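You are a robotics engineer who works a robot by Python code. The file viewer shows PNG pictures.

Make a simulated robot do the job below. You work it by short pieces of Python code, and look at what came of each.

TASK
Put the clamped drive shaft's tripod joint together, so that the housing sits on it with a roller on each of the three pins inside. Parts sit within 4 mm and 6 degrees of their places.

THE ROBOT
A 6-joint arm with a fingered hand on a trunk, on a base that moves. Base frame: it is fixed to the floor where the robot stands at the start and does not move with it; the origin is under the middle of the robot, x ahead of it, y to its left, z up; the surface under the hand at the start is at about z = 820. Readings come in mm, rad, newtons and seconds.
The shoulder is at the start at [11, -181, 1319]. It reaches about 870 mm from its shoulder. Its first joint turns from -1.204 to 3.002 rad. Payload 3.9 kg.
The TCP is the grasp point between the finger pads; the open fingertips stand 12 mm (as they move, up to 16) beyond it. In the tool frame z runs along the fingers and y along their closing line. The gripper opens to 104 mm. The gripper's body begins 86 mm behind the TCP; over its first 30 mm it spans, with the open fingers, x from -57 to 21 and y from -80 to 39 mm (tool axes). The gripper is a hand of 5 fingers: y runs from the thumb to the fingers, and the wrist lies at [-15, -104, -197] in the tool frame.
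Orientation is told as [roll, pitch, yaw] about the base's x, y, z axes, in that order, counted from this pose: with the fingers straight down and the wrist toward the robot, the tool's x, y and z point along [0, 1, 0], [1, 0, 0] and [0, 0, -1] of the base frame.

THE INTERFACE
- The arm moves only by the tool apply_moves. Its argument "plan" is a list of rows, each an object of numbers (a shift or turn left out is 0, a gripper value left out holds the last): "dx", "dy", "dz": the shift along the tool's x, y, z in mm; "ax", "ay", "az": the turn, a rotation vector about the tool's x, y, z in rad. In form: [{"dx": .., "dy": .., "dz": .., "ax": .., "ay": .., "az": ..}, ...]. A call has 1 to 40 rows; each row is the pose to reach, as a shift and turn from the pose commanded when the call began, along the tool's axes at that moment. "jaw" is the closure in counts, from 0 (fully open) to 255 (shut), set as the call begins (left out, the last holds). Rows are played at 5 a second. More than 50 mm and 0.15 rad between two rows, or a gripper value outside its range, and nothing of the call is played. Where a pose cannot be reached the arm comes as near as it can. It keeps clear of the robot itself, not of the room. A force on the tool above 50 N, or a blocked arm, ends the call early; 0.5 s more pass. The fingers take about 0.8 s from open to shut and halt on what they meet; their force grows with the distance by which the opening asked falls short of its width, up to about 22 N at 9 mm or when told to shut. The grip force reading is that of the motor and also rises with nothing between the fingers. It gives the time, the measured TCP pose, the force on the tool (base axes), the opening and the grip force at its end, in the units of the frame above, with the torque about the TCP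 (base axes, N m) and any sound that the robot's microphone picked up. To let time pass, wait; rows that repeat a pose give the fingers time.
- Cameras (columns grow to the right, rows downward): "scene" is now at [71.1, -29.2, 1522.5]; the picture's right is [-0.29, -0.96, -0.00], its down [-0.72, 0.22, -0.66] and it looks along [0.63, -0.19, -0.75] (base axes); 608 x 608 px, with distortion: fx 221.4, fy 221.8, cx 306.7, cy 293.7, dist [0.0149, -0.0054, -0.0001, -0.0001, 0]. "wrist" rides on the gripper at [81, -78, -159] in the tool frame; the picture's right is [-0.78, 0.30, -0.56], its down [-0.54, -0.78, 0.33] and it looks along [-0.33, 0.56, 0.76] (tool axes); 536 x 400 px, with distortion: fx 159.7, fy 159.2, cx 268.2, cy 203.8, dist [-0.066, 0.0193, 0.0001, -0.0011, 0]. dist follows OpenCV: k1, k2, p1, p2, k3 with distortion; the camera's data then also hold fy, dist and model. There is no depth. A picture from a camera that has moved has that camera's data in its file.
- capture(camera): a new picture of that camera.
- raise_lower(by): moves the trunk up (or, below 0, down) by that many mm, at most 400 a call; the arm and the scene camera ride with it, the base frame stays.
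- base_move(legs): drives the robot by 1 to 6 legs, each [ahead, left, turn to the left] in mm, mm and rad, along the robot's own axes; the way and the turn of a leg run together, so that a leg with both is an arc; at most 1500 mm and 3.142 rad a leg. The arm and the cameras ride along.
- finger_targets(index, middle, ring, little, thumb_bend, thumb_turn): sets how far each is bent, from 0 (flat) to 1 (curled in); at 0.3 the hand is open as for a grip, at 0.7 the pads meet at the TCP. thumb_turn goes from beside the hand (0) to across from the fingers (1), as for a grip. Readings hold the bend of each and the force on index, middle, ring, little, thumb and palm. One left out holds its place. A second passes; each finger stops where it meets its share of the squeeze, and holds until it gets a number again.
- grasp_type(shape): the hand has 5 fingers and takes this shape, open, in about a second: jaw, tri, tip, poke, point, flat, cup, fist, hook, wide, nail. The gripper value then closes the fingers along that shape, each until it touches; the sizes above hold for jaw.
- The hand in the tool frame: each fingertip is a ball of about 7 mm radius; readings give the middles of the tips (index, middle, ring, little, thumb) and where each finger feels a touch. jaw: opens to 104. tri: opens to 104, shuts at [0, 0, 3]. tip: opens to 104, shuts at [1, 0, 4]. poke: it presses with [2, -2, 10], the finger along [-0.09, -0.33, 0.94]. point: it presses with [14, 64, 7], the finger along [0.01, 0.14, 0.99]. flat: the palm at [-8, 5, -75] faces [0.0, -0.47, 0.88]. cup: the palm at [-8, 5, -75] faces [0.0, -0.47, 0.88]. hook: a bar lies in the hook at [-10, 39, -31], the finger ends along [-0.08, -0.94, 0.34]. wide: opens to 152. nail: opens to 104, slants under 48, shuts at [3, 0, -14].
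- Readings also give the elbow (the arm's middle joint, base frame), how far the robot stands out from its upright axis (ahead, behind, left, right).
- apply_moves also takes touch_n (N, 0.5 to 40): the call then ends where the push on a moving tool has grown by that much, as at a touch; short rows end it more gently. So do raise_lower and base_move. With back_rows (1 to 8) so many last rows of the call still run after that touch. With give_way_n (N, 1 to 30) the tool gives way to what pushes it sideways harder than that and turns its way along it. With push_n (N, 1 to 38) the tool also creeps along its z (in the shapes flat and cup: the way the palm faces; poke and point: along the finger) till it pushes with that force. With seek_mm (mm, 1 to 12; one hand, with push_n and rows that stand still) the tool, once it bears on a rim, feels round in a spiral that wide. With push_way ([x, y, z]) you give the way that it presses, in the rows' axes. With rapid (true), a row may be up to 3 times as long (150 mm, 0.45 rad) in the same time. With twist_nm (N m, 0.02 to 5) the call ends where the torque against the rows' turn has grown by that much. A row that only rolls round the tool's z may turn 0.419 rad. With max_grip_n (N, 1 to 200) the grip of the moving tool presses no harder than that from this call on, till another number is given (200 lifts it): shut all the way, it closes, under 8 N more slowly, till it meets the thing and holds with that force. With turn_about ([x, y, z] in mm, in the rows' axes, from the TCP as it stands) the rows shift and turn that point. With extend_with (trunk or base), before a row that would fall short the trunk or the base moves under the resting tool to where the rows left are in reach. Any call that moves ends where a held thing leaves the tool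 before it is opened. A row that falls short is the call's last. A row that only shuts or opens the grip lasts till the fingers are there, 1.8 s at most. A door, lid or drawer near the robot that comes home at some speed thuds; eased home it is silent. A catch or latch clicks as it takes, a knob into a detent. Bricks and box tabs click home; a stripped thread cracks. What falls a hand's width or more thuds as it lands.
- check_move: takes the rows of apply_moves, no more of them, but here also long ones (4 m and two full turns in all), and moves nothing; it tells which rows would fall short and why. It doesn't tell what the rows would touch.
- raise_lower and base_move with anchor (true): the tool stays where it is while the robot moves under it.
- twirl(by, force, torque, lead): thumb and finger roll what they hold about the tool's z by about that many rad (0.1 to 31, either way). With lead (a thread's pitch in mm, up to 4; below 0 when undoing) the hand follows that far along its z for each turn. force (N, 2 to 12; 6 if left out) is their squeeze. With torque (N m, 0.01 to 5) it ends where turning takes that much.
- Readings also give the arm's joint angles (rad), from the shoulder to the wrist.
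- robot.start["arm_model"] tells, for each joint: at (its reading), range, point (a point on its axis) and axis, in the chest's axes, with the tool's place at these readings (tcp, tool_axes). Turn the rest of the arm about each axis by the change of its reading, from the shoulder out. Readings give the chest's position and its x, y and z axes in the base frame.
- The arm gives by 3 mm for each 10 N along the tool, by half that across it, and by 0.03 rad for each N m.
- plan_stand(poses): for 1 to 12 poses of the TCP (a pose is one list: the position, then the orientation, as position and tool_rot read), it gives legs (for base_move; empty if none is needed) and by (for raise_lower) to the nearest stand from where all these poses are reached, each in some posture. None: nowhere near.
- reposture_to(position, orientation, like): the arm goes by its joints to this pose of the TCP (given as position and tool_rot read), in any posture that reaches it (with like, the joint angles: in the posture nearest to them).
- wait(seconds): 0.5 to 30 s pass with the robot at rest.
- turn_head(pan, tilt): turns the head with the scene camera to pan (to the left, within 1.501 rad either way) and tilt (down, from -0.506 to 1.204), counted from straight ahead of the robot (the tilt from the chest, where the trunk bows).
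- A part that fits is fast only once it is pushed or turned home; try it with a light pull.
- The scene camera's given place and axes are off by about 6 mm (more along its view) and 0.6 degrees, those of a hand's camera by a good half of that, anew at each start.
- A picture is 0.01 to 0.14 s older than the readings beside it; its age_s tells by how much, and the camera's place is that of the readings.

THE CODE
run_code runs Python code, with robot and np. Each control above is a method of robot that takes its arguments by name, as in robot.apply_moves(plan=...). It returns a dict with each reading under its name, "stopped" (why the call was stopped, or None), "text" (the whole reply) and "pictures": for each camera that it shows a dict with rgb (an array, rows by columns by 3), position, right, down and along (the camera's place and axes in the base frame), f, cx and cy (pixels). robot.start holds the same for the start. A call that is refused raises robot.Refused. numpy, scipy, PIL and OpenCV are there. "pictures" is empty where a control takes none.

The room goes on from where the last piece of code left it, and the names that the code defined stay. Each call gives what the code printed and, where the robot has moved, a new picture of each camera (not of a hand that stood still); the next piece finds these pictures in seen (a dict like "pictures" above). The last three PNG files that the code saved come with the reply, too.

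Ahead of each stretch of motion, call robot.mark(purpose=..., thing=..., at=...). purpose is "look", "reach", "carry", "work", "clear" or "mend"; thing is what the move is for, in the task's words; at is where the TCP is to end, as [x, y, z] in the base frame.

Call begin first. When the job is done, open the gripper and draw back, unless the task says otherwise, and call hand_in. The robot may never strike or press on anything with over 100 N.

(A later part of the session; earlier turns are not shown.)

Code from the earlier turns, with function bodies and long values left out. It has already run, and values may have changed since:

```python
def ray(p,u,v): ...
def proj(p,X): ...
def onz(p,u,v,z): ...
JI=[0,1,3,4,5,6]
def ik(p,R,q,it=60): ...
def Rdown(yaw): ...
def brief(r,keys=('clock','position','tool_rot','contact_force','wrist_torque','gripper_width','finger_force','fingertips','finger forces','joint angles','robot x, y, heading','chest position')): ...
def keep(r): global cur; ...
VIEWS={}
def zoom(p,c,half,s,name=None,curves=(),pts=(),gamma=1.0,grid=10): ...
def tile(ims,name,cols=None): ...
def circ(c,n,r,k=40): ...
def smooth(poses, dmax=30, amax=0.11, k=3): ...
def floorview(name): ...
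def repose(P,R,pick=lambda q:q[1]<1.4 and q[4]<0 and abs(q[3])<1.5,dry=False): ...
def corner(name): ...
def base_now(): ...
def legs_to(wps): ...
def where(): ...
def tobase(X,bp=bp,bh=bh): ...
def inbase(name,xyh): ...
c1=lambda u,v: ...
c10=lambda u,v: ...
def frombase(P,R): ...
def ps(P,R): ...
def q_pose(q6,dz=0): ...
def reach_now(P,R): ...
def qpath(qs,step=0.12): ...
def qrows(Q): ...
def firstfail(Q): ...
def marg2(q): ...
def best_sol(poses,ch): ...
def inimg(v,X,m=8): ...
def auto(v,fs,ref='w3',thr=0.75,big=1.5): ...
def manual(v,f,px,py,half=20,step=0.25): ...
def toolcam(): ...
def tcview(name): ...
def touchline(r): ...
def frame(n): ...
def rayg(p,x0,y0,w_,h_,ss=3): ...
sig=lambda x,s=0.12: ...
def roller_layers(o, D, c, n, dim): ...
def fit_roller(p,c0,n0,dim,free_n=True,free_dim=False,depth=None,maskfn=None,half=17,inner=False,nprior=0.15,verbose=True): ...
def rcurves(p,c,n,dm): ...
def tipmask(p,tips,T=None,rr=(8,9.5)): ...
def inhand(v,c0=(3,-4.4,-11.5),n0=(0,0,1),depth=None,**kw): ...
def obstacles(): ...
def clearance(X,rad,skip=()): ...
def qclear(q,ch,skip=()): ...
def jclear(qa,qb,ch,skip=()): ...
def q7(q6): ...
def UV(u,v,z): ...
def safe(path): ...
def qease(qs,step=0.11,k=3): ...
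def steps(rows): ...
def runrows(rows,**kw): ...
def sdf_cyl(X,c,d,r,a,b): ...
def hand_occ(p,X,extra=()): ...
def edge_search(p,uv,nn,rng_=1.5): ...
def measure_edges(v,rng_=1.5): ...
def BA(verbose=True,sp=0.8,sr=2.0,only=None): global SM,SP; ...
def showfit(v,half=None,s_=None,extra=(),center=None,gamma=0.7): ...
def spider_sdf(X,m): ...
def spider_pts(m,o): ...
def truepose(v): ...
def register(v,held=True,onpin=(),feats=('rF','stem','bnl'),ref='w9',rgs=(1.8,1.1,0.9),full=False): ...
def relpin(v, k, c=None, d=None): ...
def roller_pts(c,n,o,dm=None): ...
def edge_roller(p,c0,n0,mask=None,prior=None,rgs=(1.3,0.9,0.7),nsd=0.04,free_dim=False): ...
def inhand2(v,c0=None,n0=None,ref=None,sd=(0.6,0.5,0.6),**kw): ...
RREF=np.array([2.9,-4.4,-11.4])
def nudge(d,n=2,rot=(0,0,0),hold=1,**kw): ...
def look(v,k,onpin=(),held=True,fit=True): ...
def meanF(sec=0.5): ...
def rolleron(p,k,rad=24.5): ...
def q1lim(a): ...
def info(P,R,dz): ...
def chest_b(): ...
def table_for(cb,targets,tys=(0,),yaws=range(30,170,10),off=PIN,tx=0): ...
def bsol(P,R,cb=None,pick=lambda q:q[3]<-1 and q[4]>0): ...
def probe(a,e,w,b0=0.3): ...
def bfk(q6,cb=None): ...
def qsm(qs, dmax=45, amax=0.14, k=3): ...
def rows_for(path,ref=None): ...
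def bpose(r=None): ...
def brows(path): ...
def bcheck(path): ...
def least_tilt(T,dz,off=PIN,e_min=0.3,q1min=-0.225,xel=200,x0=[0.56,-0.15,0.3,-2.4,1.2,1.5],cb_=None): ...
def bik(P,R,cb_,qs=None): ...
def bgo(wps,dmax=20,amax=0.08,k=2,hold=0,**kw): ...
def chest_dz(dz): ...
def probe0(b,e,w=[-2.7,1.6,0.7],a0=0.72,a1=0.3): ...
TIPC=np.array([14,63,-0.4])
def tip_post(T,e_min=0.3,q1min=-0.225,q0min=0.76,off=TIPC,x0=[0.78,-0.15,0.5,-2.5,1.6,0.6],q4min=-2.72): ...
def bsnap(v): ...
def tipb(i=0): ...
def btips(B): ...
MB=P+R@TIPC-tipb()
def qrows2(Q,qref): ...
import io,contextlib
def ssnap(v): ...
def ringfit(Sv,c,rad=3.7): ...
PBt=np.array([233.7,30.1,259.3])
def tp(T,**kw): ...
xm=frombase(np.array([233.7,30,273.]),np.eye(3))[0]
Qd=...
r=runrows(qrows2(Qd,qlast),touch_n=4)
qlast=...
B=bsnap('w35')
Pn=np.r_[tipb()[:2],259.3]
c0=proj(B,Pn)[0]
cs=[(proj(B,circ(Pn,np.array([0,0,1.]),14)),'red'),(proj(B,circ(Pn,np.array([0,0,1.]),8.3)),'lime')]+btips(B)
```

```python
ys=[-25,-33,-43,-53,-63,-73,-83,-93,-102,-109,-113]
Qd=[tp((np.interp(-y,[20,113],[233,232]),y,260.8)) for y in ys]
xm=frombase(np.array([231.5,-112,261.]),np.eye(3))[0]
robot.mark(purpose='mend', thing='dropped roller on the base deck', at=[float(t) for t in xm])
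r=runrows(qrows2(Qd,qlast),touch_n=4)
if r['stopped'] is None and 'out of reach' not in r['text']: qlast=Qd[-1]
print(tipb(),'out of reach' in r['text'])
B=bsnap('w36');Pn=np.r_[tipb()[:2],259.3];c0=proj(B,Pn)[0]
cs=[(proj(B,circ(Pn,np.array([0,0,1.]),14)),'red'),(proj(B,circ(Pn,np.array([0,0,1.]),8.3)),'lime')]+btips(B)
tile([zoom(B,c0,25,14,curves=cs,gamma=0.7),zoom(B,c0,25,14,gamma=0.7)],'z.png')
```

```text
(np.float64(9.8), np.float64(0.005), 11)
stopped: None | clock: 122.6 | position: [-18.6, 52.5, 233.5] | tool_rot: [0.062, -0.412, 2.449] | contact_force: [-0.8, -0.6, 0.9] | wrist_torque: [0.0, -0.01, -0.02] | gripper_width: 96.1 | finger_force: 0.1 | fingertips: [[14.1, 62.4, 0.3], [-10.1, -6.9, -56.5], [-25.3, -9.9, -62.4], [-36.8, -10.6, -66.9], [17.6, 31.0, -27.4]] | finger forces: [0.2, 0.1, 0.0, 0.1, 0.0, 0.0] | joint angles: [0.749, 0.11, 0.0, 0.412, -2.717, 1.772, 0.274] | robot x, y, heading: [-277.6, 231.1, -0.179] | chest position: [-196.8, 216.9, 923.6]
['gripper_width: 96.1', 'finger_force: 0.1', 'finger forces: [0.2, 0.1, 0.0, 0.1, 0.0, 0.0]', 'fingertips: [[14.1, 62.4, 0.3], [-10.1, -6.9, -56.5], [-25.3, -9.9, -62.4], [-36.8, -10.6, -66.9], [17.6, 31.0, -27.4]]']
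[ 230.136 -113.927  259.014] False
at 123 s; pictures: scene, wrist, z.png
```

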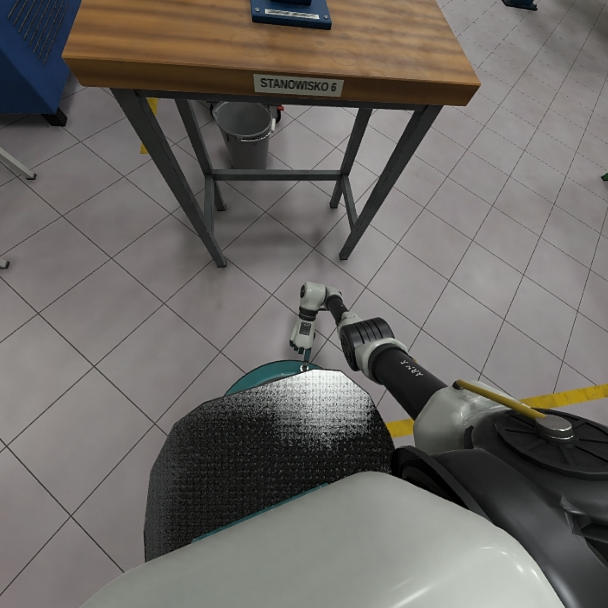

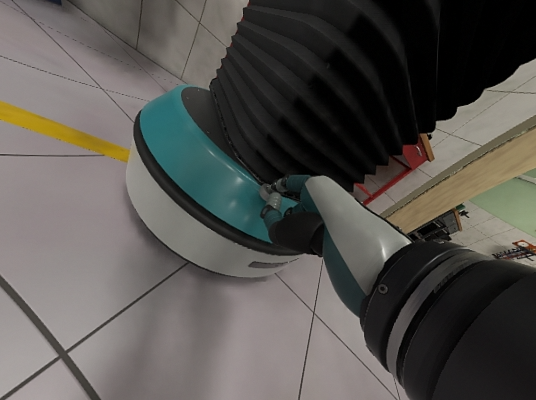

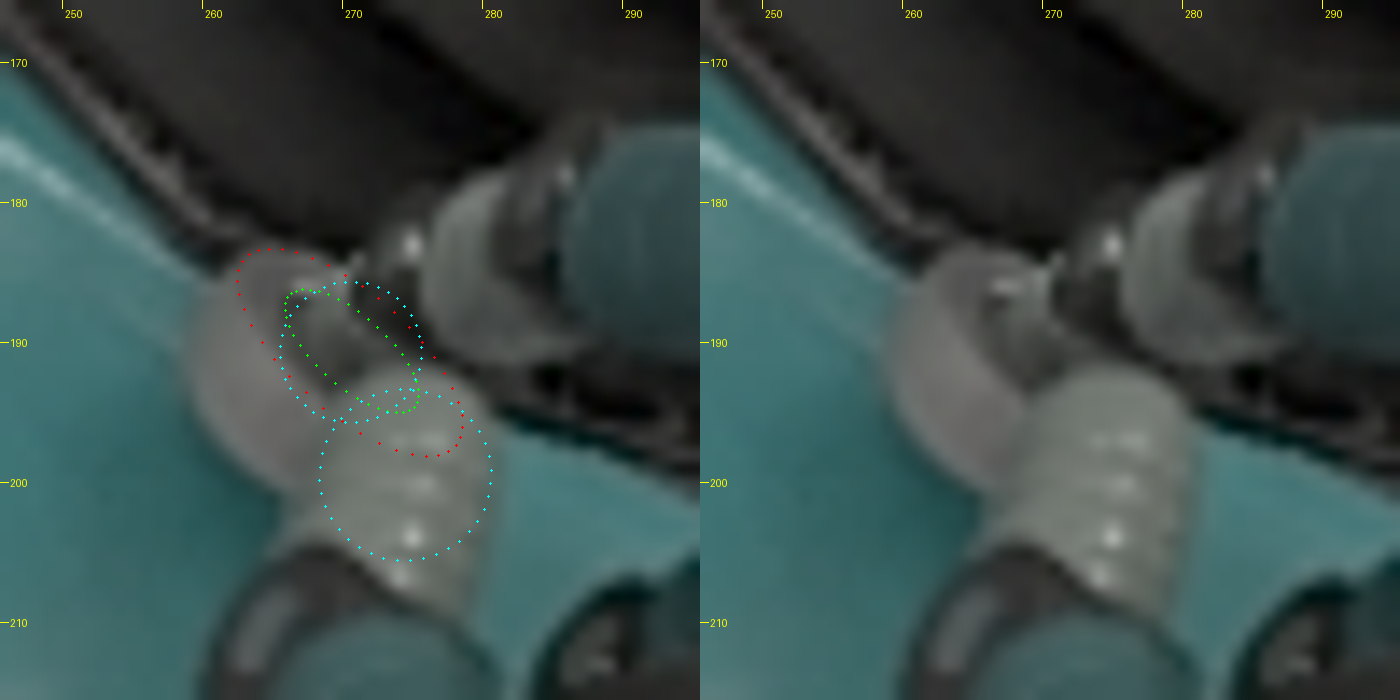

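```python
PBt=np.array([230.,-112.5,259.3])
qn=np.array(cur['joint angles'])[JI];P,R,_=bfk(qn);Pm,Rm=bpose();print(P-Pm)
def bq(P,R,seed,cb=None):
    cb=cb or chest_b();q,ok=ik(cb[1].T@(np.array(P,float)+MB-cb[0]),cb[1].T@R,q7(seed),200)
    return q[JI] if ok else None
def chk(Q,qref=None):
    rows=qrows2(Q,qlast if qref is None else qref)
    if len(rows)>40: return 'too long %d'%len(rows)
    t=robot.check_move(plan=rows)['text'].split('\n')[0];return t[:170]
def qline(qs,qa,step=0.1):
    out=[]
    for qb in qs:
        qb=np.array(qb,float);n=max(1,int(np.ceil(np.abs(qb-qa).max()/step)));out+=[qa+(qb-qa)*k/n for k in range(1,n+1)];qa=qb
    return out
qup=tp((233,-113,285))
for yaw in (80,90,100,110,120):
    qh=bq([230,-112,300],Rdown(yaw),[0,0.2,1.45,-2.2,1.1,1.1]);ql=bq([230,-112,270],Rdown(yaw),qh)
    qm=(qup+qh)/2+[0.03,0.08,0.05,0,0,0]
    Q=qline([qup,qm,qh,ql],qlast)
    print(yaw,qh.round(2),ql.round(2),len(Q),chk(Q), 'min tip z',min((bfk(q)[0]+bfk(q)[1]@TIPC)[2] for q in Q[1:]).round())
```

```text
[0.57  2.604 2.251]
80 [-0.2   0.27  1.7  -2.15  1.05  1.41] [-0.16  0.23  1.57 -2.13  1.01  1.31] 17 would fall short: row 4, 5, 6, 7, 8, 9, 10, 11, 12, 13 (row 4: the arm would meet the robot's body; short by 10.0 mm and 0.07 rad; another posture of the arm reaches the  min tip z 217.0
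90 [-0.15  0.27  1.68 -2.18  1.18  1.3 ] [-0.11  0.23  1.56 -2.18  1.14  1.21] 17 would fall short: row 4, 5, 6, 7, 8, 9, 10, 11, 12 (row 4: the arm would meet the robot's body; short by 7.0 mm and 0.052 rad; another posture of the arm reaches the last min tip z 226.0
100 [-0.1   0.25  1.67 -2.24  1.31  1.19] [-0.06  0.22  1.54 -2.24  1.27  1.11] 17 would fall short: row 5, 6, 7, 8, 9, 10, 11, 12 (row 5: the arm would meet the robot's body; short by 15.0 mm and 0.105 rad; another posture of the arm reaches the last p min tip z 235.0
110 [-0.05  0.23  1.65 -2.3   1.44  1.08] [-0.02  0.21  1.53 -2.32  1.39  1.  ] 17 would fall short: row 5, 6, 7, 8, 9, 10, 11, 12 (row 5: the arm would meet the robot's body; short by 9.0 mm and 0.07 rad; another posture of the arm reaches the last pos min tip z 243.0
120 [-0.01  0.21  1.64 -2.39  1.56  0.96] [ 0.03  0.19  1.52 -2.41  1.5   0.89] 17 would fall short: row 6, 7, 8, 9, 10, 11 (row 6: the arm would meet the robot's body; short by 12.0 mm and 0.087 rad; another posture of the arm reaches the last pose; wi min tip z 250.0
at 123 s; pictures: scene, wrist
```

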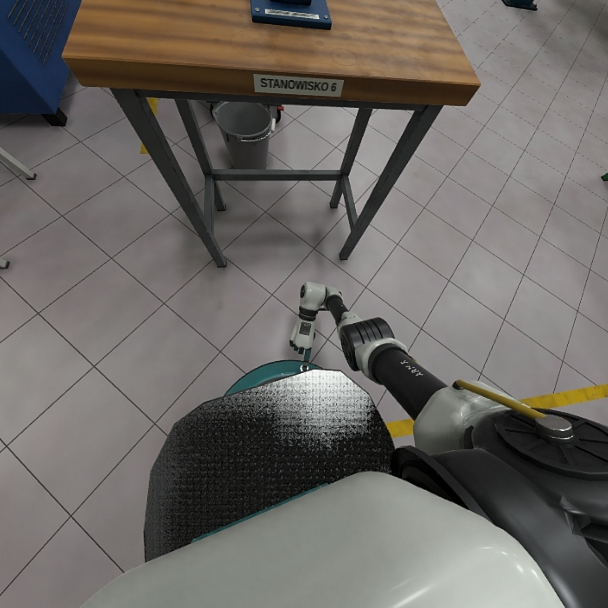

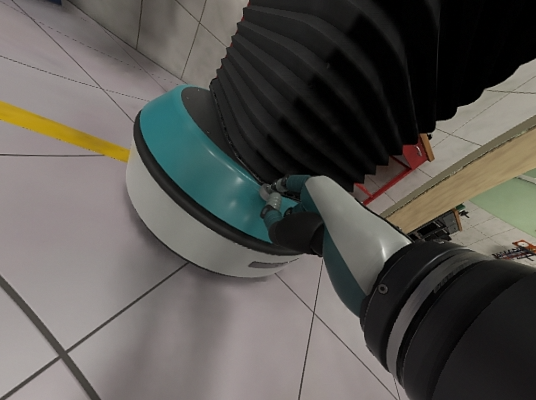

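```python
def btrack(path,seed):
    Q=[];q=seed
    for P_,R_ in path:
        q2=bq(P_,R_,q)
        if q2 is None: return None
        Q.append(q2);q=q2
    return Q
def bp_of(q):
    P_,R_,_=bfk(q);return P_-MB,R_
for yaw in (95,105):
    wps=[bp_of(qlast),bp_of(tp((232.5,-113,272))),bp_of(tp((236,-113,295))),(np.array([240,-118,300.]),Rdown(yaw))]
    path=smooth(wps,dmax=20,amax=0.1,k=2)
    Q=btrack(path,qlast);print(yaw,len(Q),chk(Q));print(np.round(Q,2))
    print([ (bp_of(q)[0]+bp_of(q)[1]@TIPC).round().tolist() for q in Q])
```

```text
95 14 every row is in reach
[[ 0.77  0.11  0.39 -2.72  1.8   0.28]
 [ 0.73  0.12  0.48 -2.7   1.89  0.35]
 [ 0.65  0.13  0.64 -2.62  1.93  0.44]
 [ 0.56  0.15  0.8  -2.54  1.92  0.54]
 [ 0.48  0.17  0.93 -2.46  1.89  0.63]
 [ 0.4   0.18  1.04 -2.39  1.85  0.72]
 [ 0.33  0.2   1.14 -2.33  1.79  0.8 ]
 [ 0.26  0.22  1.24 -2.28  1.73  0.88]
 [ 0.2   0.23  1.33 -2.24  1.66  0.95]
 [ 0.13  0.25  1.41 -2.21  1.58  1.02]
 [ 0.06  0.26  1.49 -2.2   1.49  1.09]
 [-0.    0.27  1.56 -2.19  1.4   1.15]
 [-0.07  0.27  1.63 -2.19  1.31  1.22]
 [-0.1   0.27  1.66 -2.19  1.26  1.25]]
[[233.0, -113.0, 271.0], [234.0, -112.0, 289.0], [232.0, -107.0, 296.0], [229.0, -101.0, 296.0], [226.0, -95.0, 297.0], [224.0, -89.0, 297.0], [222.0, -83.0, 298.0], [221.0, -78.0, 298.0], [220.0, -73.0, 299.0], [220.0, -69.0, 299.0], [220.0, -65.0, 299.0], [220.0, -61.0, 300.0], [220.0, -58.0, 300.0], [221.0, -56.0, 300.0]]
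105 12 every row is in reach
[[ 0.77  0.11  0.39 -2.72  1.81  0.28]
 [ 0.72  0.12  0.5  -2.69  1.9   0.35]
 [ 0.63  0.13  0.69 -2.62  1.94  0.46]
 [ 0.53  0.15  0.86 -2.53  1.93  0.56]
 [ 0.44  0.17  1.   -2.46  1.89  0.65]
 [ 0.36  0.19  1.12 -2.4   1.84  0.74]
 [ 0.28  0.2   1.24 -2.34  1.77  0.82]
 [ 0.21  0.22  1.34 -2.3   1.7   0.9 ]
 [ 0.13  0.23  1.43 -2.27  1.62  0.97]
 [ 0.06  0.25  1.52 -2.26  1.53  1.04]
 [-0.01  0.26  1.6  -2.25  1.44  1.1 ]
 [-0.05  0.26  1.64 -2.25  1.39  1.14]]
[[233.0, -113.0, 272.0], [234.0, -111.0, 290.0], [231.0, -106.0, 296.0], [227.0, -100.0, 297.0], [223.0, -94.0, 297.0], [220.0, -88.0, 298.0], [217.0, -82.0, 298.0], [215.0, -76.0, 299.0], [213.0, -71.0, 299.0], [211.0, -67.0, 300.0], [210.0, -63.0, 300.0], [210.0, -61.0, 300.0]]
at 123 s; pictures: scene, wrist
```

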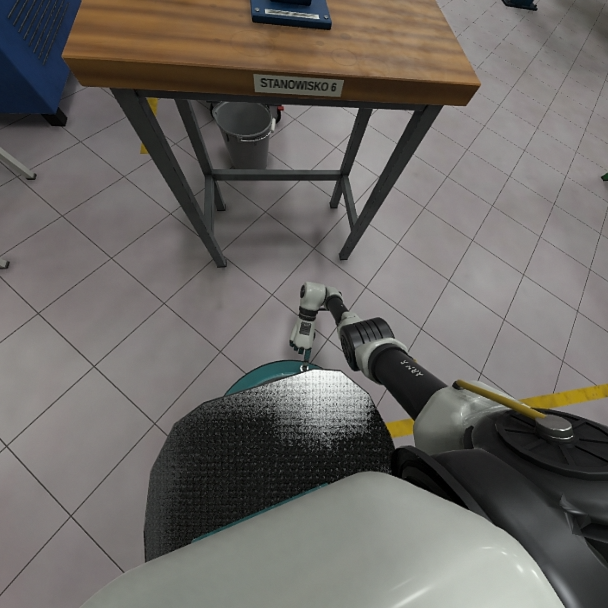

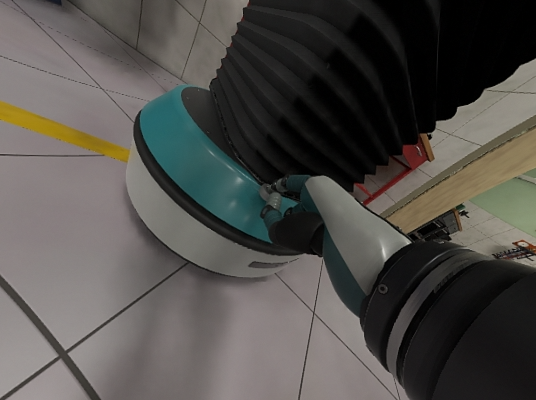

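```python
Qd=[tp(T) for T in [(232.3,-112.5,263),(232.7,-112.5,267),(233.2,-112.5,272),(233.6,-112.5,276)]]
r=runrows(qrows2(Qd,qlast))
if r['stopped'] is None and 'out of reach' not in r['text']: qlast=Qd[-1]
print(tipb(),'out of reach' in r['text'])
B=bsnap('w37');Pn=PBt;c0=proj(B,Pn)[0]
cs=[(proj(B,circ(Pn,np.array([0,0,1.]),14)),'red'),(proj(B,circ(Pn,np.array([0,0,1.]),8.3)),'lime')]+btips(B)
tile([zoom(B,c0,25,14,curves=cs,gamma=0.7),zoom(B,c0,25,14,gamma=0.7)],'z.png')
```

```text
(np.float64(4.2), np.float64(0.014), 4)
stopped: None | clock: 123.9 | position: [-15.7, 53.4, 246.9] | tool_rot: [0.069, -0.453, 2.456] | contact_force: [0.1, 1.2, 0.3] | wrist_torque: [0.01, -0.02, -0.01] | gripper_width: 96.1 | finger_force: 0.0 | fingertips: [[13.8, 62.8, -0.2], [-10.1, -6.9, -56.5], [-25.3, -9.9, -62.4], [-36.8, -10.6, -66.9], [17.6, 31.0, -27.4]] | finger forces: [0.0, 0.0, 0.1, 0.0, 0.0, 0.0] | joint angles: [0.761, 0.108, 0.0, 0.421, -2.719, 1.831, 0.284] | robot x, y, heading: [-277.6, 231.1, -0.179] | chest position: [-196.7, 216.9, 923.6]
['gripper_width: 96.1', 'finger_force: 0.0', 'finger forces: [0.0, 0.0, 0.1, 0.0, 0.0, 0.0]', 'fingertips: [[13.8, 62.8, -0.2], [-10.1, -6.9, -56.5], [-25.3, -9.9, -62.4], [-36.8, -10.6, -66.9], [17.6, 31.0, -27.4]]']
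[ 233.748 -113.104  275.42 ] False
at 124 s; pictures: scene, wrist, z.png
```

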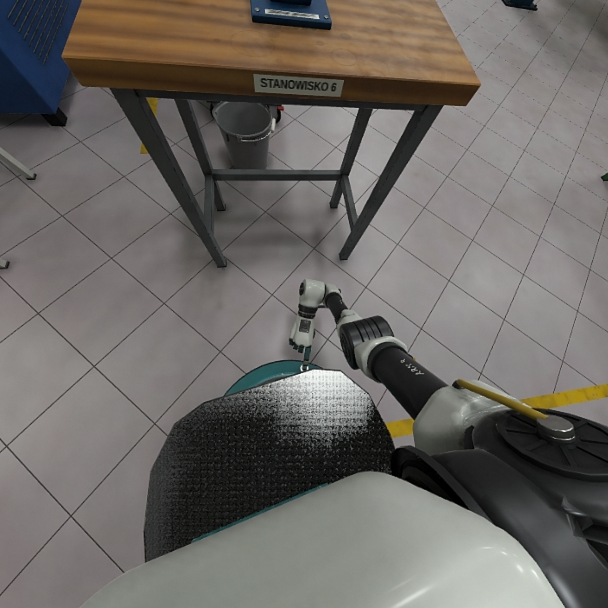

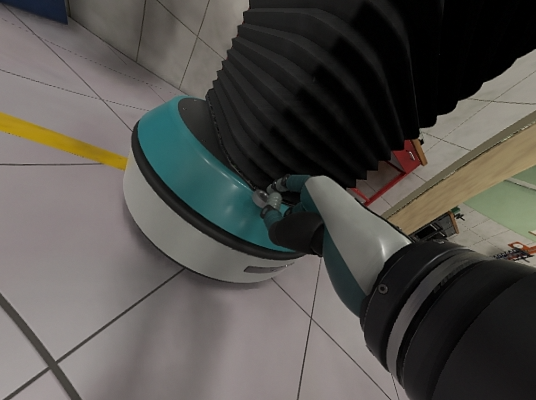

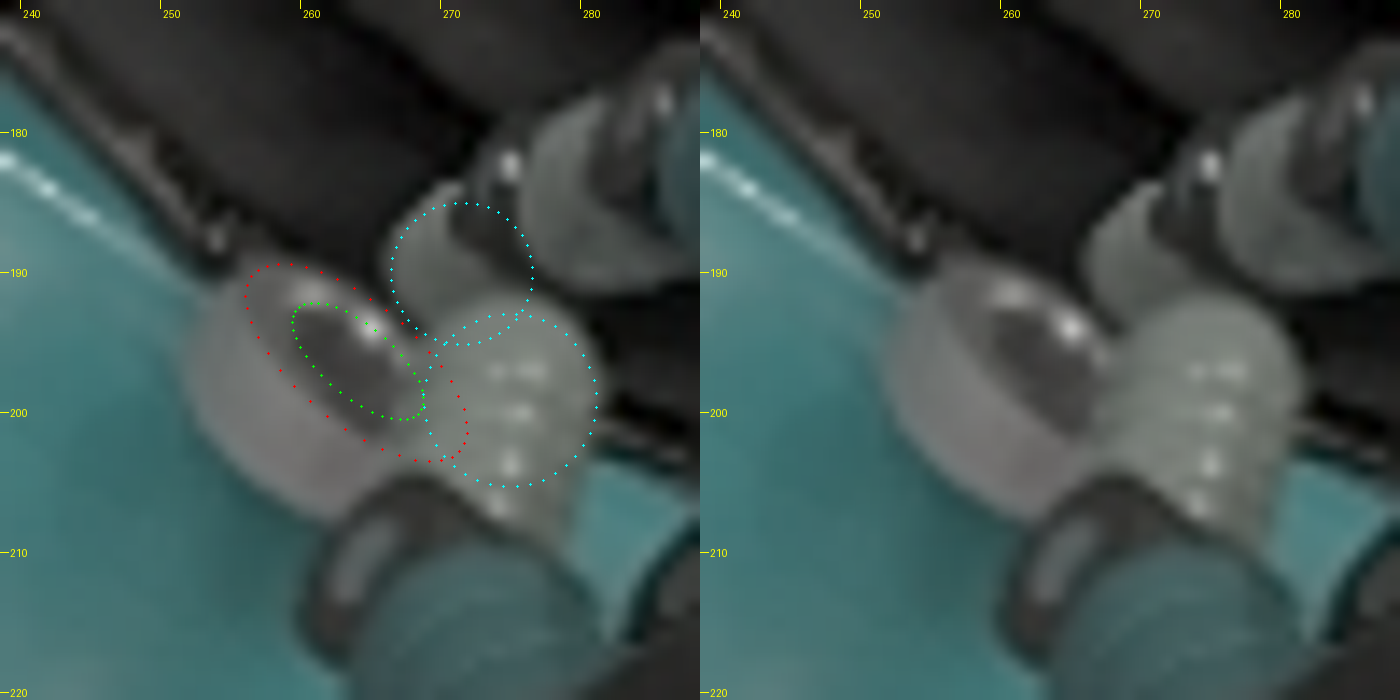

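```python
wps=[bp_of(qlast),bp_of(tp((237,-113,292))),(np.array([236,-114,300.]),Rdown(95))]
path=smooth(wps,dmax=22,amax=0.1,k=2)
Qd=btrack(path,qlast);print(len(Qd),chk(Qd))
xm=frombase(np.array([231.5,-112,247.]),np.eye(3))[0]
robot.mark(purpose='mend', thing='dropped roller on the base deck', at=[float(t) for t in xm])
r=runrows(qrows2(Qd,qlast))
ok=r['stopped'] is None and 'out of reach' not in r['text']
print(ok,bpose()[0])
if ok:
    qlast=Qd[-1]
    r=keep(robot.grasp_type(shape='nail'));brief(r)
B=bsnap('w38');Pn=PBt;c0=proj(B,Pn)[0]
cs=[(proj(B,circ(Pn,np.array([0,0,1.]),14)),'red'),(proj(B,circ(Pn,np.array([0,0,1.]),8.3)),'lime')]+btips(B)
tile([zoom(B,c0,25,14,curves=cs,gamma=0.7),zoom(B,c0,25,14,gamma=0.7)],'z.png')
```

```text
13 every row is in reach
(np.float64(9.5), np.float64(0.098), 13)
stopped: None | clock: 126.9 | position: [-66.4, 76.3, 301.6] | tool_rot: [0.001, -0.006, 1.478] | contact_force: [0.4, 1.1, -0.8] | wrist_torque: [-0.03, 0.02, 0.01] | gripper_width: 96.1 | finger_force: 0.1 | fingertips: [[13.8, 62.8, -0.2], [-10.1, -6.9, -56.5], [-25.3, -9.9, -62.4], [-36.8, -10.6, -66.9], [17.6, 31.0, -27.4]] | finger forces: [0.1, 0.1, 0.0, 0.0, 0.0, 0.0] | joint angles: [-0.108, 0.262, 0.0, 1.672, -2.208, 1.262, 1.255] | robot x, y, heading: [-277.6, 231.1, -0.179] | chest position: [-198.9, 216.7, 923.9]
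['gripper_width: 96.1', 'finger_force: 0.1', 'finger forces: [0.1, 0.1, 0.0, 0.0, 0.0, 0.0]', 'fingertips: [[13.8, 62.8, -0.2], [-10.1, -6.9, -56.5], [-25.3, -9.9, -62.4], [-36.8, -10.6, -66.9], [17.6, 31.0, -27.4]]']
True [ 235.387 -114.723  301.6  ]
stopped: None | clock: 127.8 | position: [-66.4, 76.4, 301.0] | tool_rot: [0.001, -0.005, 1.477] | contact_force: [-0.4, -0.8, 0.1] | wrist_torque: [-0.04, -0.02, -0.02] | gripper_width: 99.9 | finger_force: 0.1 | fingertips: [[0.4, 59.0, 2.6], [-8.6, -4.6, -48.4], [-24.4, -8.0, -56.8], [-36.4, -9.3, -63.2], [1.8, -56.1, 3.5]] | finger forces: [0.0, 0.0, 0.0, 0.0, 0.1, 0.0] | joint angles: [-0.108, 0.26, 0.0, 1.67, -2.21, 1.262, 1.251] | robot x, y, heading: [-277.6, 231.1, -0.179] | chest position: [-198.9, 216.6, 923.9]
at 128 s; pictures: scene, wrist, z.png
```

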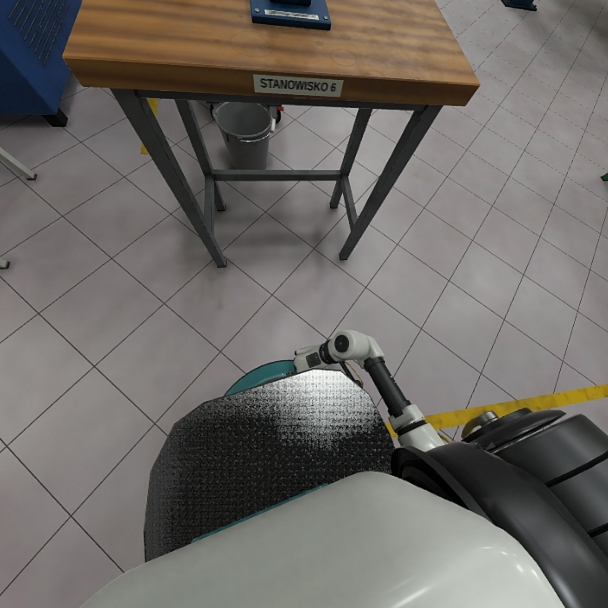

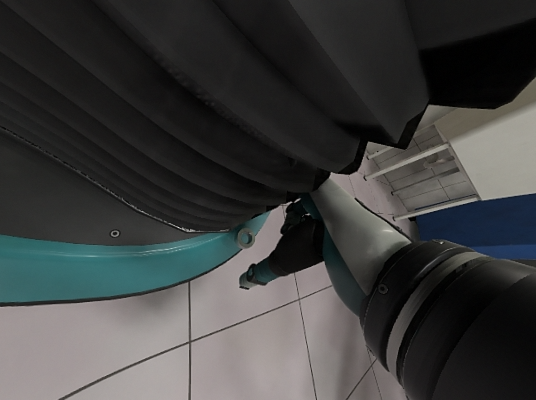

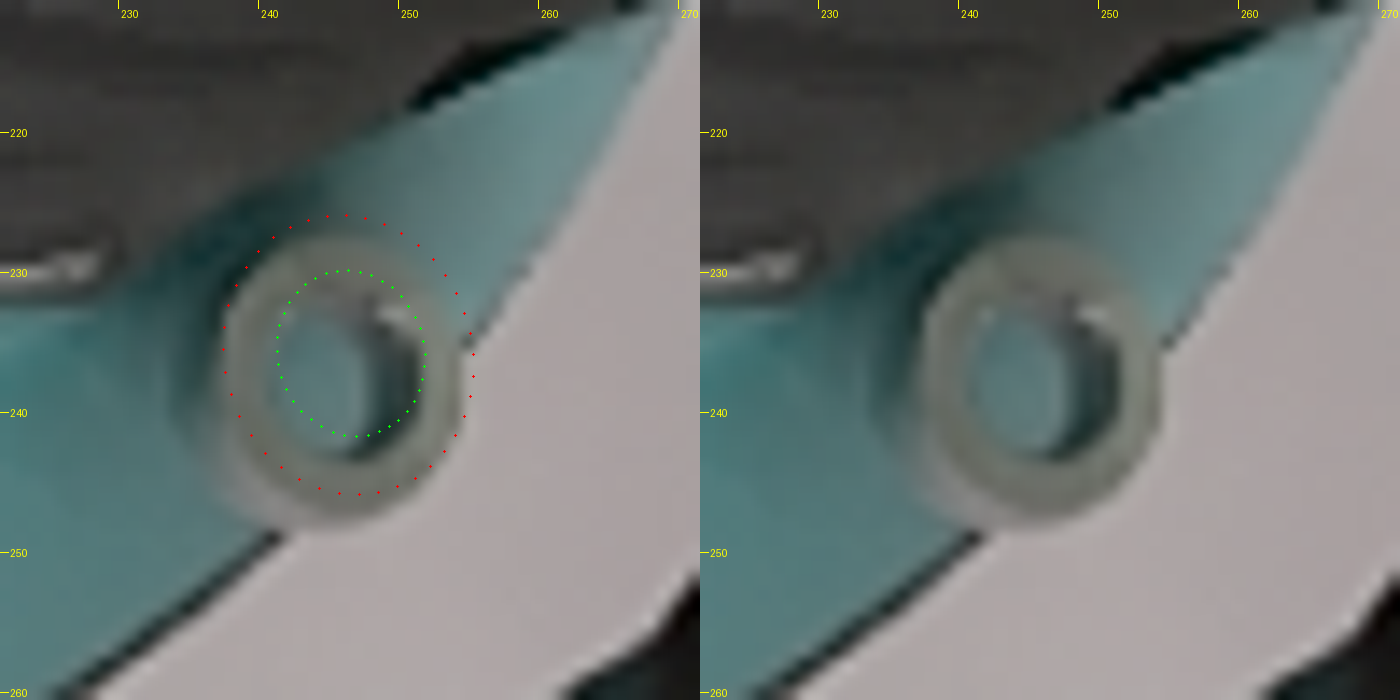

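```python
B37=inbase('w37',VIEWS['w37']['base']);B38=inbase('w38',VIEWS['w38']['base'])
def tri2(L):
    A=np.zeros((3,3));b=np.zeros(3)
    for p_,(u,v) in L:
        d=ray(p_,u,v);d=d/np.linalg.norm(d);M=np.eye(3)-np.outer(d,d);A+=M;b+=M@p_['position']
    X=np.linalg.solve(A,b);return X,[ (proj(p_,X)[0]-np.array(uv)).round(2) for p_,uv in L]
print(tri2([(B37,(263.3,196.8)),(B38,(245.8,237.5))]))
print(onz(B38,245.8,237.5,259.3),onz(B37,263.3,196.8,259.3))
print(RREF if not isinstance(RREF,dict) else RREF.keys())
```

```text
(array([ 230.665, -114.526,  258.384]), [array([-0.38, -0.05]), array([ 0.35, -0.2 ])])
[ 230.01  -115.458  259.3  ] [ 231.836 -115.025  259.3  ]
[  2.9  -4.4 -11.4]
at 128 s; pictures: none, as the robot has not moved
```

```python
PBt=np.array([230.5,-114.8,258.8])
Rg=Rdown(95);G=PBt-2.2*Rg[:,0];print(G,Rg[:,0])
Pc,Rc_=bp_of(qlast);print('cmd',Pc,'meas',bpose()[0])
off=Pc-bpose()[0]
tgt=np.r_[G[:2],261.]+off
path=[(Pc+(tgt-Pc)*np.array([a,a,b]),Rg) for a,b in [(0.2,0.08),(0.5,0.25),(0.8,0.5),(1,0.75),(1,0.92),(1,1)]]
rows=rows_for(path,ref=(Pc,Rc_))
r=runrows(rows,jaw=152,max_grip_n=5)
CMD=path[-1]
print('out of reach' in r['text'],bpose()[0],cur['fingertips'])
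B=bsnap('w39');Pn=PBt;c0=proj(B,Pn)[0]
cs=[(proj(B,circ(Pn,np.array([0,0,1.]),14)),'red'),(proj(B,circ(Pn,np.array([0,0,1.]),8.3)),'lime')]+btips(B)
tile([zoom(B,c0,32,11,curves=cs,gamma=0.7),zoom(B,c0,32,11,gamma=0.7)],'z.png')
```

```text
[ 232.692 -114.608  258.8  ] [-0.996 -0.087  0.   ]
cmd [ 234.849 -114.567  300.514] meas [ 235.369 -114.625  301.   ]
(np.float64(10.0), np.float64(0.002), 6)
stopped: None | clock: 129.5 | position: [-69.1, 78.8, 261.4] | tool_rot: [0.001, -0.005, 1.477] | contact_force: [0.3, 0.1, 0.0] | wrist_torque: [0.04, 0.0, -0.03] | gripper_width: 42.7 | finger_force: 0.1 | fingertips: [[1.1, 28.6, -13.8], [-9.2, -4.5, -47.2], [-25.0, -6.3, -56.9], [-36.6, -7.8, -60.4], [1.7, -28.7, -14.6]] | finger forces: [0.0, 0.1, 0.1, 0.1, 0.0, 0.0] | joint angles: [-0.061, 0.222, 0.0, 1.503, -2.211, 1.199, 1.14] | robot x, y, heading: [-277.6, 231.1, -0.179] | chest position: [-198.8, 216.7, 923.9]
['gripper_width: 42.7', 'finger_force: 0.1', 'finger forces: [0.0, 0.1, 0.1, 0.1, 0.0, 0.0]', 'fingertips: [[1.1, 28.6, -13.8], [-9.2, -4.5, -47.2], [-25.0, -6.3, -56.9], [-36.6, -7.8, -60.4], [1.7, -28.7, -14.6]]']
False [ 232.285 -112.744  261.4  ] [[1.1, 28.6, -13.8], [-9.2, -4.5, -47.2], [-25.0, -6.3, -56.9], [-36.6, -7.8, -60.4], [1.7, -28.7, -14.6]]
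at 130 s; pictures: scene, wrist, z.png
```

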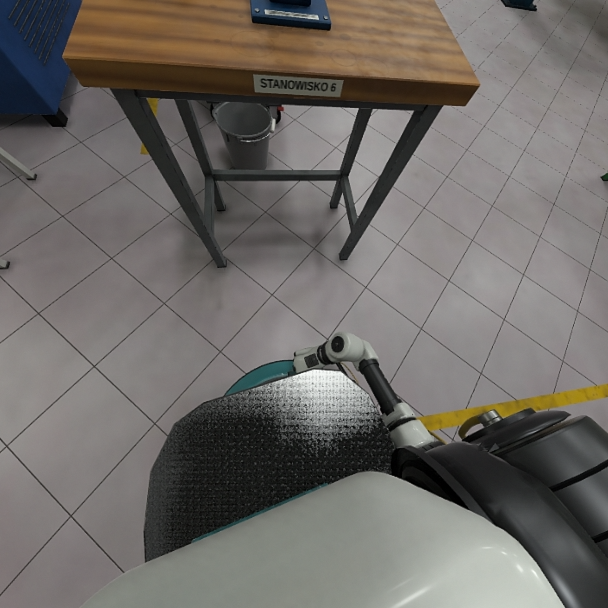

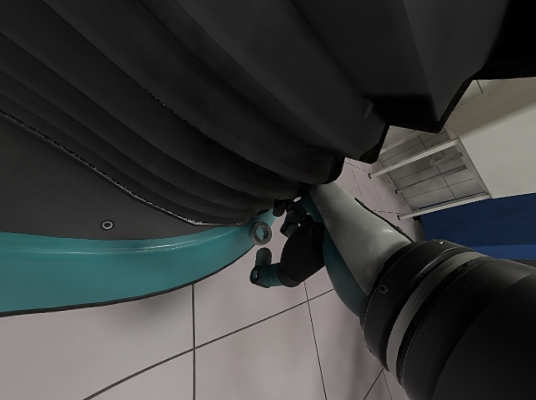

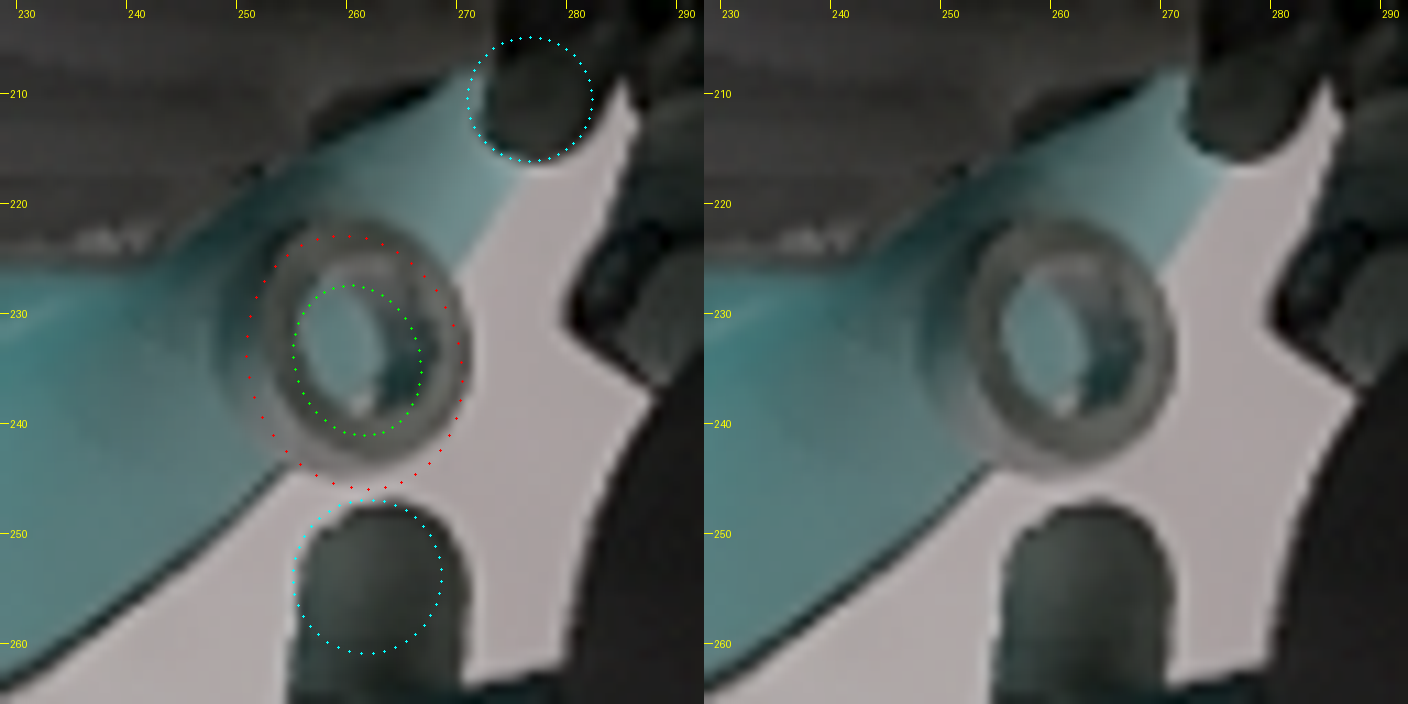

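```python
p=tcview('w39')
c,n,im=edge_roller(p,np.array([2.2,0,7.8]),np.array([0,0,1.]),tipmask(p,VIEWS['w39']['tips'],rr=(7.5,9)),lambda c:np.array([(c[2]-7.8)/0.5]),rgs=(2.5,1.3,0.9,0.7))
im.save('z.png')
Pm,Rm=bpose();print(Pm+Rm@c)
for dz in np.arange(12,22,1.0):
    rows=[dict(dz=5),dict(dz=10),dict(dz=float(dz)),dict(dz=float(dz),dx=8),dict(dz=float(dz),dx=0,dy=12)]
    print(dz,robot.check_move(plan=rows)['text'].split('\n')[0][:130])
```

```text
roller [3.02 1.81 7.74] [-0.021  0.018  1.   ] [ 8.3 13.8 14.8 10.4] 91
[ 229.106 -111.156  253.67 ]
12.0 every row is in reach
13.0 every row is in reach
14.0 every row is in reach
15.0 every row is in reach
16.0 would fall short: row 5 (row 5: the arm would meet the robot's body; short by 13.0 mm and 0.0 rad; another posture of the arm reac
17.0 would fall short: row 4, 5 (row 4: the arm would meet the robot's body; short by 6.0 mm and 0.0 rad; no clear posture reaches the 
18.0 would fall short: row 3, 4, 5 (row 3: the arm would meet the robot's body; short by 3.0 mm and 0.0 rad; no clear posture reaches t
19.0 would fall short: row 3, 4, 5 (row 3: the arm would meet the robot's body; short by 4.0 mm and 0.0 rad; no clear posture reaches t
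20.0 would fall short: row 3, 4, 5 (row 3: the arm would meet the robot's body; short by 5.0 mm and 0.0 rad; no clear posture reaches t
21.0 would fall short: row 3, 4, 5 (row 3: the arm would meet the robot's body; short by 6.0 mm and 0.0 rad; no clear posture reaches t
at 130 s; pictures: scene, wrist, z.png
```

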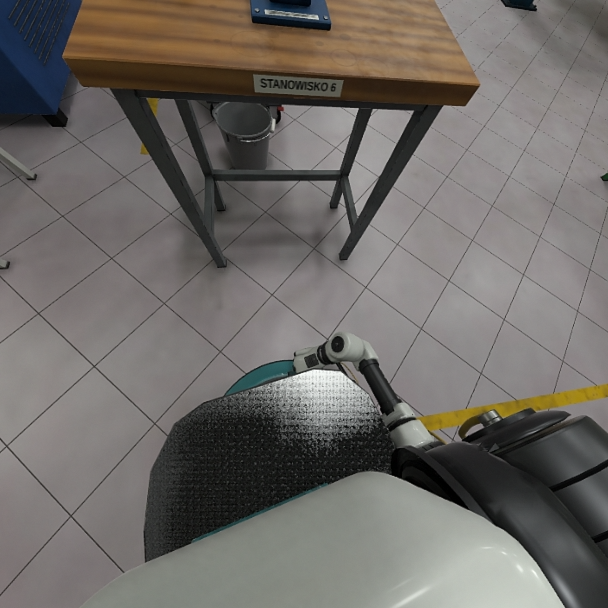

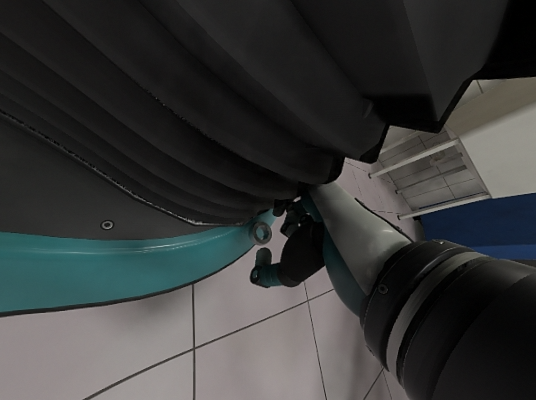

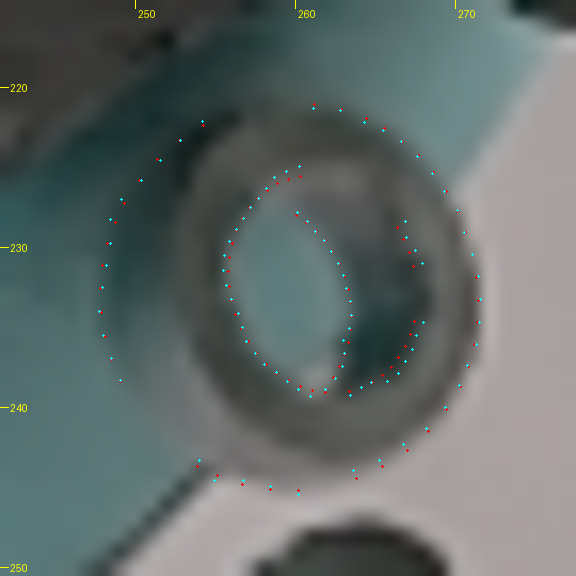

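```python
for k,V in VIEWS.items():
    if k[0]=='w' and 'tips' in V:
        t=V['tips'];print(k,np.round(t[0],1),np.round(t[1],1),np.round(t[4],1),'gap',round(np.linalg.norm(t[0]-t[4])-14,1),'tcpz',V['tcp'][0][2])
print(robot.start.keys())
print(robot.start['text'])
```

```text
w1 [ 9.1 58.1  2.8] [-9.1 58.8  4. ] [  0.2 -59.1   1.5] gap 103.5 tcpz 1064.0
w2 [ 9.1 58.1  2.8] [-9.1 58.8  4. ] [ -0.5 -60.    1.1] gap 104.5 tcpz 916.9
w3 [ 9.1 33.3  4.5] [-9.1 33.4  4.3] [  0.2 -33.8   2.9] gap 53.7 tcpz 861.6
w4 [ 9.1 33.3  4.5] [-9.1 33.4  4.3] [ -1.2 -34.9   3.3] gap 55.0 tcpz 834.9
w5 [ 9.3 26.9  3.4] [-9.  27.   5.1] [ -0.9 -28.2   2.9] gap 42.0 tcpz 833.6
w6 [ 9.2 18.5  4.1] [-9.1 17.1  3.2] [  0.6 -18.    2.3] gap 23.5 tcpz 832.9
w7 [ 9.1 11.3  4. ] [-8.9  9.5  4.3] [ 0.1 -9.7  2.9] gap 8.9 tcpz 931.4
w7b [ 9.1 11.3  4. ] [-8.9  9.5  4.3] [ 0.1 -9.7  2.9] gap 8.9 tcpz 931.4
w8 [ 8.6 47.1  4.3] [-8.5 46.9  3.7] [  1.1 -47.    3.2] gap 80.4 tcpz 945.8
w9 [ 8.6 47.1  4.3] [-8.5 46.9  3.7] [  1.1 -47.    3.2] gap 80.4 tcpz 1049.4
w10 [ 8.6 47.1  4.3] [-8.5 46.9  3.7] [  1.1 -47.    3.2] gap 80.4 tcpz 1050.1
w11 [ 0.2 57.7  1.9] [ -8.7  -2.7 -41.9] [ -0.4 -59.2   1.1] gap 102.9 tcpz 1050.3
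w12 [  1.6  30.  -13.4] [ -8.6  -3.2 -46.4] [  1.3 -31.1 -13.4] gap 47.1 tcpz 862.7
w13 [  1.3  28.6 -14.3] [ -8.6  -3.2 -46.4] [  2.1 -28.7 -15.4] gap 43.3 tcpz 813.6
w14 [  3.1  14.6 -14.2] [ -9.1  -3.9 -53.8] [  2.5 -25.8 -14.8] gap 26.4 tcpz 813.7
w15 [  2.8  14.9 -13.2] [ -8.9  -3.  -56.9] [  1.8 -24.7 -14.3] gap 25.6 tcpz 815.9
w16 [  2.8  14.9 -13.2] [ -8.9  -3.  -56.9] [  1.8 -24.7 -14.3] gap 25.6 tcpz 816.3
w17 [  2.8  14.9 -13.2] [ -8.9  -3.  -56.9] [  1.8 -24.7 -14.3] gap 25.6 tcpz 961.8
w18 [  2.8  14.9 -13.2] [ -8.9  -3.  -56.9] [  1.7 -23.3 -13.6] gap 24.2 tcpz 980.1
w19 [  2.8  14.9 -13.2] [ -8.9  -3.  -56.9] [  1.7 -23.3 -13.6] gap 24.2 tcpz 973.1
w20 [  2.8  14.9 -13.2] [ -8.9  -3.  -56.9] [  1.7 -23.3 -13.6] gap 24.2 tcpz 972.5
w21 [  2.8  14.9 -13.2] [ -8.9  -3.  -56.9] [  1.7 -23.3 -13.6] gap 24.2 tcpz 970.9
w22 [  2.8  14.9 -13.2] [ -8.9  -3.  -56.9] [  1.7 -23.3 -13.6] gap 24.2 tcpz 971.4
w23 [  2.9  15.2 -14.4] [ -8.9  -3.  -56.9] [  2.  -24.2 -15. ] gap 25.4 tcpz 972.2
w24 [  2.9  15.2 -14.4] [ -8.9  -3.  -56.9] [  2.  -24.2 -15. ] gap 25.4 tcpz 972.6
w25 [  1.1  30.5 -13.8] [ -9.4  -3.8 -47.1] [  1.1 -32.  -14.1] gap 48.5 tcpz 993.0
w26 [  1.1  30.5 -13.8] [ -9.4  -3.8 -47.1] [  1.1 -32.  -14.1] gap 48.5 tcpz 339.1
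w27 [13.9 62.8 -0.4] [-10.1  -6.9 -56.5] [ 17.6  31.  -27.4] gap 27.9 tcpz 335.9
w28 [13.9 62.8 -0.4] [-10.1  -6.9 -56.5] [ 17.6  31.  -27.4] gap 27.9 tcpz 348.1
w29 [13.9 62.8 -0.4] [-10.1  -6.9 -56.5] [ 17.6  31.  -27.4] gap 27.9 tcpz 344.6
w30 [13.9 62.8 -0.4] [-10.1  -6.9 -56.5] [ 17.6  31.  -27.4] gap 27.9 tcpz 261.1
w31 [13.9 62.8 -0.4] [-10.1  -6.9 -56.5] [ 17.6  31.  -27.4] gap 27.9 tcpz 241.2
w32 [13.9 62.8 -0.4] [-10.1  -6.9 -56.5] [ 17.6  31.  -27.4] gap 27.9 tcpz 240.5
w33 [12.8 62.5 -0.7] [-10.1  -6.9 -56.5] [ 17.6  31.  -27.4] gap 27.6 tcpz 236.0
w34 [12.8 62.5 -0.7] [-10.1  -6.9 -56.5] [ 17.6  31.  -27.4] gap 27.6 tcpz 244.9
w35 [13.4 63.1 -0.1] [-10.1  -6.9 -56.5] [ 17.6  31.  -27.4] gap 28.3 tcpz 235.8
w36 [14.1 62.4  0.3] [-10.1  -6.9 -56.5] [ 17.6  31.  -27.4] gap 28.0 tcpz 233.5
w37 [13.8 62.8 -0.2] [-10.1  -6.9 -56.5] [ 17.6  31.  -27.4] gap 28.0 tcpz 246.9
w38 [ 0.4 59.   2.6] [ -8.6  -4.6 -48.4] [  1.8 -56.1   3.5] gap 101.1 tcpz 301.0
w39 [  1.1  28.6 -13.8] [ -9.2  -4.5 -47.2] [  1.7 -28.7 -14.6] gap 43.3 tcpz 261.4
dict_keys(['stopped', 'text', 'clock', 'position', 'tool_rot', 'contact_force', 'wrist_torque', 'gripper_width', 'finger_force', 'shape', 'bend', 'finger forces', 'fingertips', 'joint angles', 'elbow', 'trunk travel left (down, up)', 'robot x, y, heading', 'stands out', 'chest position', 'chest axes', 'head pan, tilt', 'pictures', 'arm_model'])
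clock: 0.0
position: [384.7, -237.7, 1065.3]
tool_rot: [0.001, 0.0, 0.0]
contact_force: [0.2, 0.1, -0.3]
wrist_torque: [0.03, -0.02, 0.0]
gripper_width: 103.6
finger_force: 0.0
shape: jaw
bend: [0.3, 0.3, 0.3, 0.3, 0.3, 0.97]
finger forces: [0.0, 0.0, 0.1, 0.1, 0.0, 0.0]
fingertips: [[5.9, 57.7, 2.2], [-11.2, 59.3, 3.1], [-27.8, 59.0, 0.1], [-42.9, 56.3, -18.2], [0.2, -59.1, 1.5]]
joint angles: [-0.614, 2.133, 0.0, 2.513, 0.363, -0.81, 1.897]
elbow: [138.3, -461.4, 1448.2]
trunk travel left (down, up): [-421.0, 36.0]
robot x, y, heading: [-0.6, 3.1, 0.002]
stands out: [460.0, 284.0, 284.0, 546.0]
chest position: [-28.7, -3.6, 1318.0]
chest axes: [[1.0, 0.0, -0.0045], [0.0, 1.0, 0.0033], [0.0045, -0.0033, 1.0]]
head pan, tilt: [-0.298, 0.845]
at 130 s; pictures: none, as the robot has not moved
```

```python
p=tcview('w13')
c13,n13,im=edge_roller(p,np.array([2.2,0,-11.4]),np.array([0,0,1.]),tipmask(p,VIEWS['w13']['tips'],rr=(7.5,9)),lambda c:np.array([(c[2]+11.4)/0.5]),rgs=(2.5,1.3,0.9,0.7))
im.save('z.png')
```

```text
roller [  1.89  -1.71 -11.1 ] [ 0.035 -0.03   0.999] [ 8.3 13.8 14.8 10.4] 94
at 130 s; pictures: z.png
```

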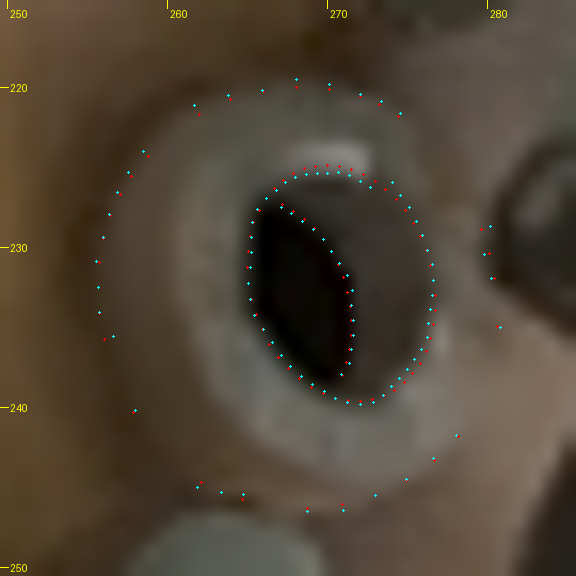

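```python
rows=[dict(dx=0.4,dy=1.2,dz=2.5),dict(dx=0.8,dy=2.4,dz=6),dict(dx=0.8,dy=2.4,dz=10),dict(dx=0.8,dy=2.4,dz=13),dict(dx=0.8,dy=2.4,dz=14.7)]
r=runrows(rows,touch_n=2)
print(r['text'])
Pm,Rm=bpose();print(Pm,tipb(0),tipb(4))
B=bsnap('w40');p=tcview('w40')
c,n,im=edge_roller(p,np.array([2.2,-0.6,-7.0]),np.array([0,0,1.]),tipmask(p,VIEWS['w40']['tips'],rr=(7.5,9)),lambda c:np.array([(c[2]+7.0)/1.5]),rgs=(2.0,1.3,0.9,0.7))
im.save('z.png');print(Pm+Rm@c)
```

```text
(np.float64(4.0), np.float64(0.0), 5)
stopped: None | clock: 131.1 | position: [-70.5, 79.9, 247.9] | tool_rot: [0.001, -0.005, 1.477] | contact_force: [-0.3, 0.6, -0.7] | wrist_torque: [0.01, 0.0, 0.02] | gripper_width: 42.4 | finger_force: 0.1 | fingertips: [[1.1, 29.0, -13.0], [-9.2, -4.5, -47.2], [-25.0, -6.3, -56.9], [-36.6, -7.8, -60.4], [1.7, -28.7, -14.6]] | finger forces: [0.1, 0.0, 0.0, 0.1, 0.0, 0.0] | joint angles: [-0.045, 0.204, 0.0, 1.447, -2.213, 1.175, 1.103] | robot x, y, heading: [-277.6, 231.1, -0.179] | chest position: [-198.8, 216.7, 923.9]
['gripper_width: 42.4', 'finger_force: 0.1', 'finger forces: [0.1, 0.0, 0.0, 0.1, 0.0, 0.0]', 'fingertips: [[1.1, 29.0, -13.0], [-9.2, -4.5, -47.2], [-25.0, -6.3, -56.9], [-36.6, -7.8, -60.4], [1.7, -28.7, -14.6]]']
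clock: 131.1
position: [-70.5, 79.9, 247.9]
tool_rot: [0.001, -0.005, 1.477]
contact_force: [-0.3, 0.6, -0.7]
wrist_torque: [0.01, 0.0, 0.02]
gripper_width: 42.4
finger_force: 0.1
shape: nail
bend: [0.63, 0.93, 0.95, 0.96, 0.42, 1.0]
finger forces: [0.1, 0.0, 0.0, 0.1, 0.0, 0.0]
fingertips: [[1.1, 29.0, -13.0], [-9.2, -4.5, -47.2], [-25.0, -6.3, -56.9], [-36.6, -7.8, -60.4], [1.7, -28.7, -14.6]]
joint angles: [-0.045, 0.204, 0.0, 1.447, -2.213, 1.175, 1.103]
elbow: [-324.9, -12.8, 606.5]
joints allow a turn about the tool's z of: [0.698, -0.698]
trunk travel left (down, up): [-53.0, 404.0]
robot x, y, heading: [-277.6, 231.1, -0.179]
stands out: [302.0, 320.0, 291.0, 315.0]
chest position: [-198.8, 216.7, 923.9]
chest axes: [[0.8962, -0.1629, -0.4127], [0.1798, 0.9837, 0.0022], [0.4057, -0.0762, 0.9108]]
head pan, tilt: [-0.298, 0.845]
[ 230.712 -111.911  247.9  ] [227.166 -83.174 261.046] [ 231.481 -140.723  262.358]
roller [ 1.37  0.13 -4.68] [-0.016  0.011  1.   ] [ 8.3 13.8 14.8 10.4] 96
[ 229.345 -111.922  252.586]
at 131 s; pictures: scene, wrist, z.png
```

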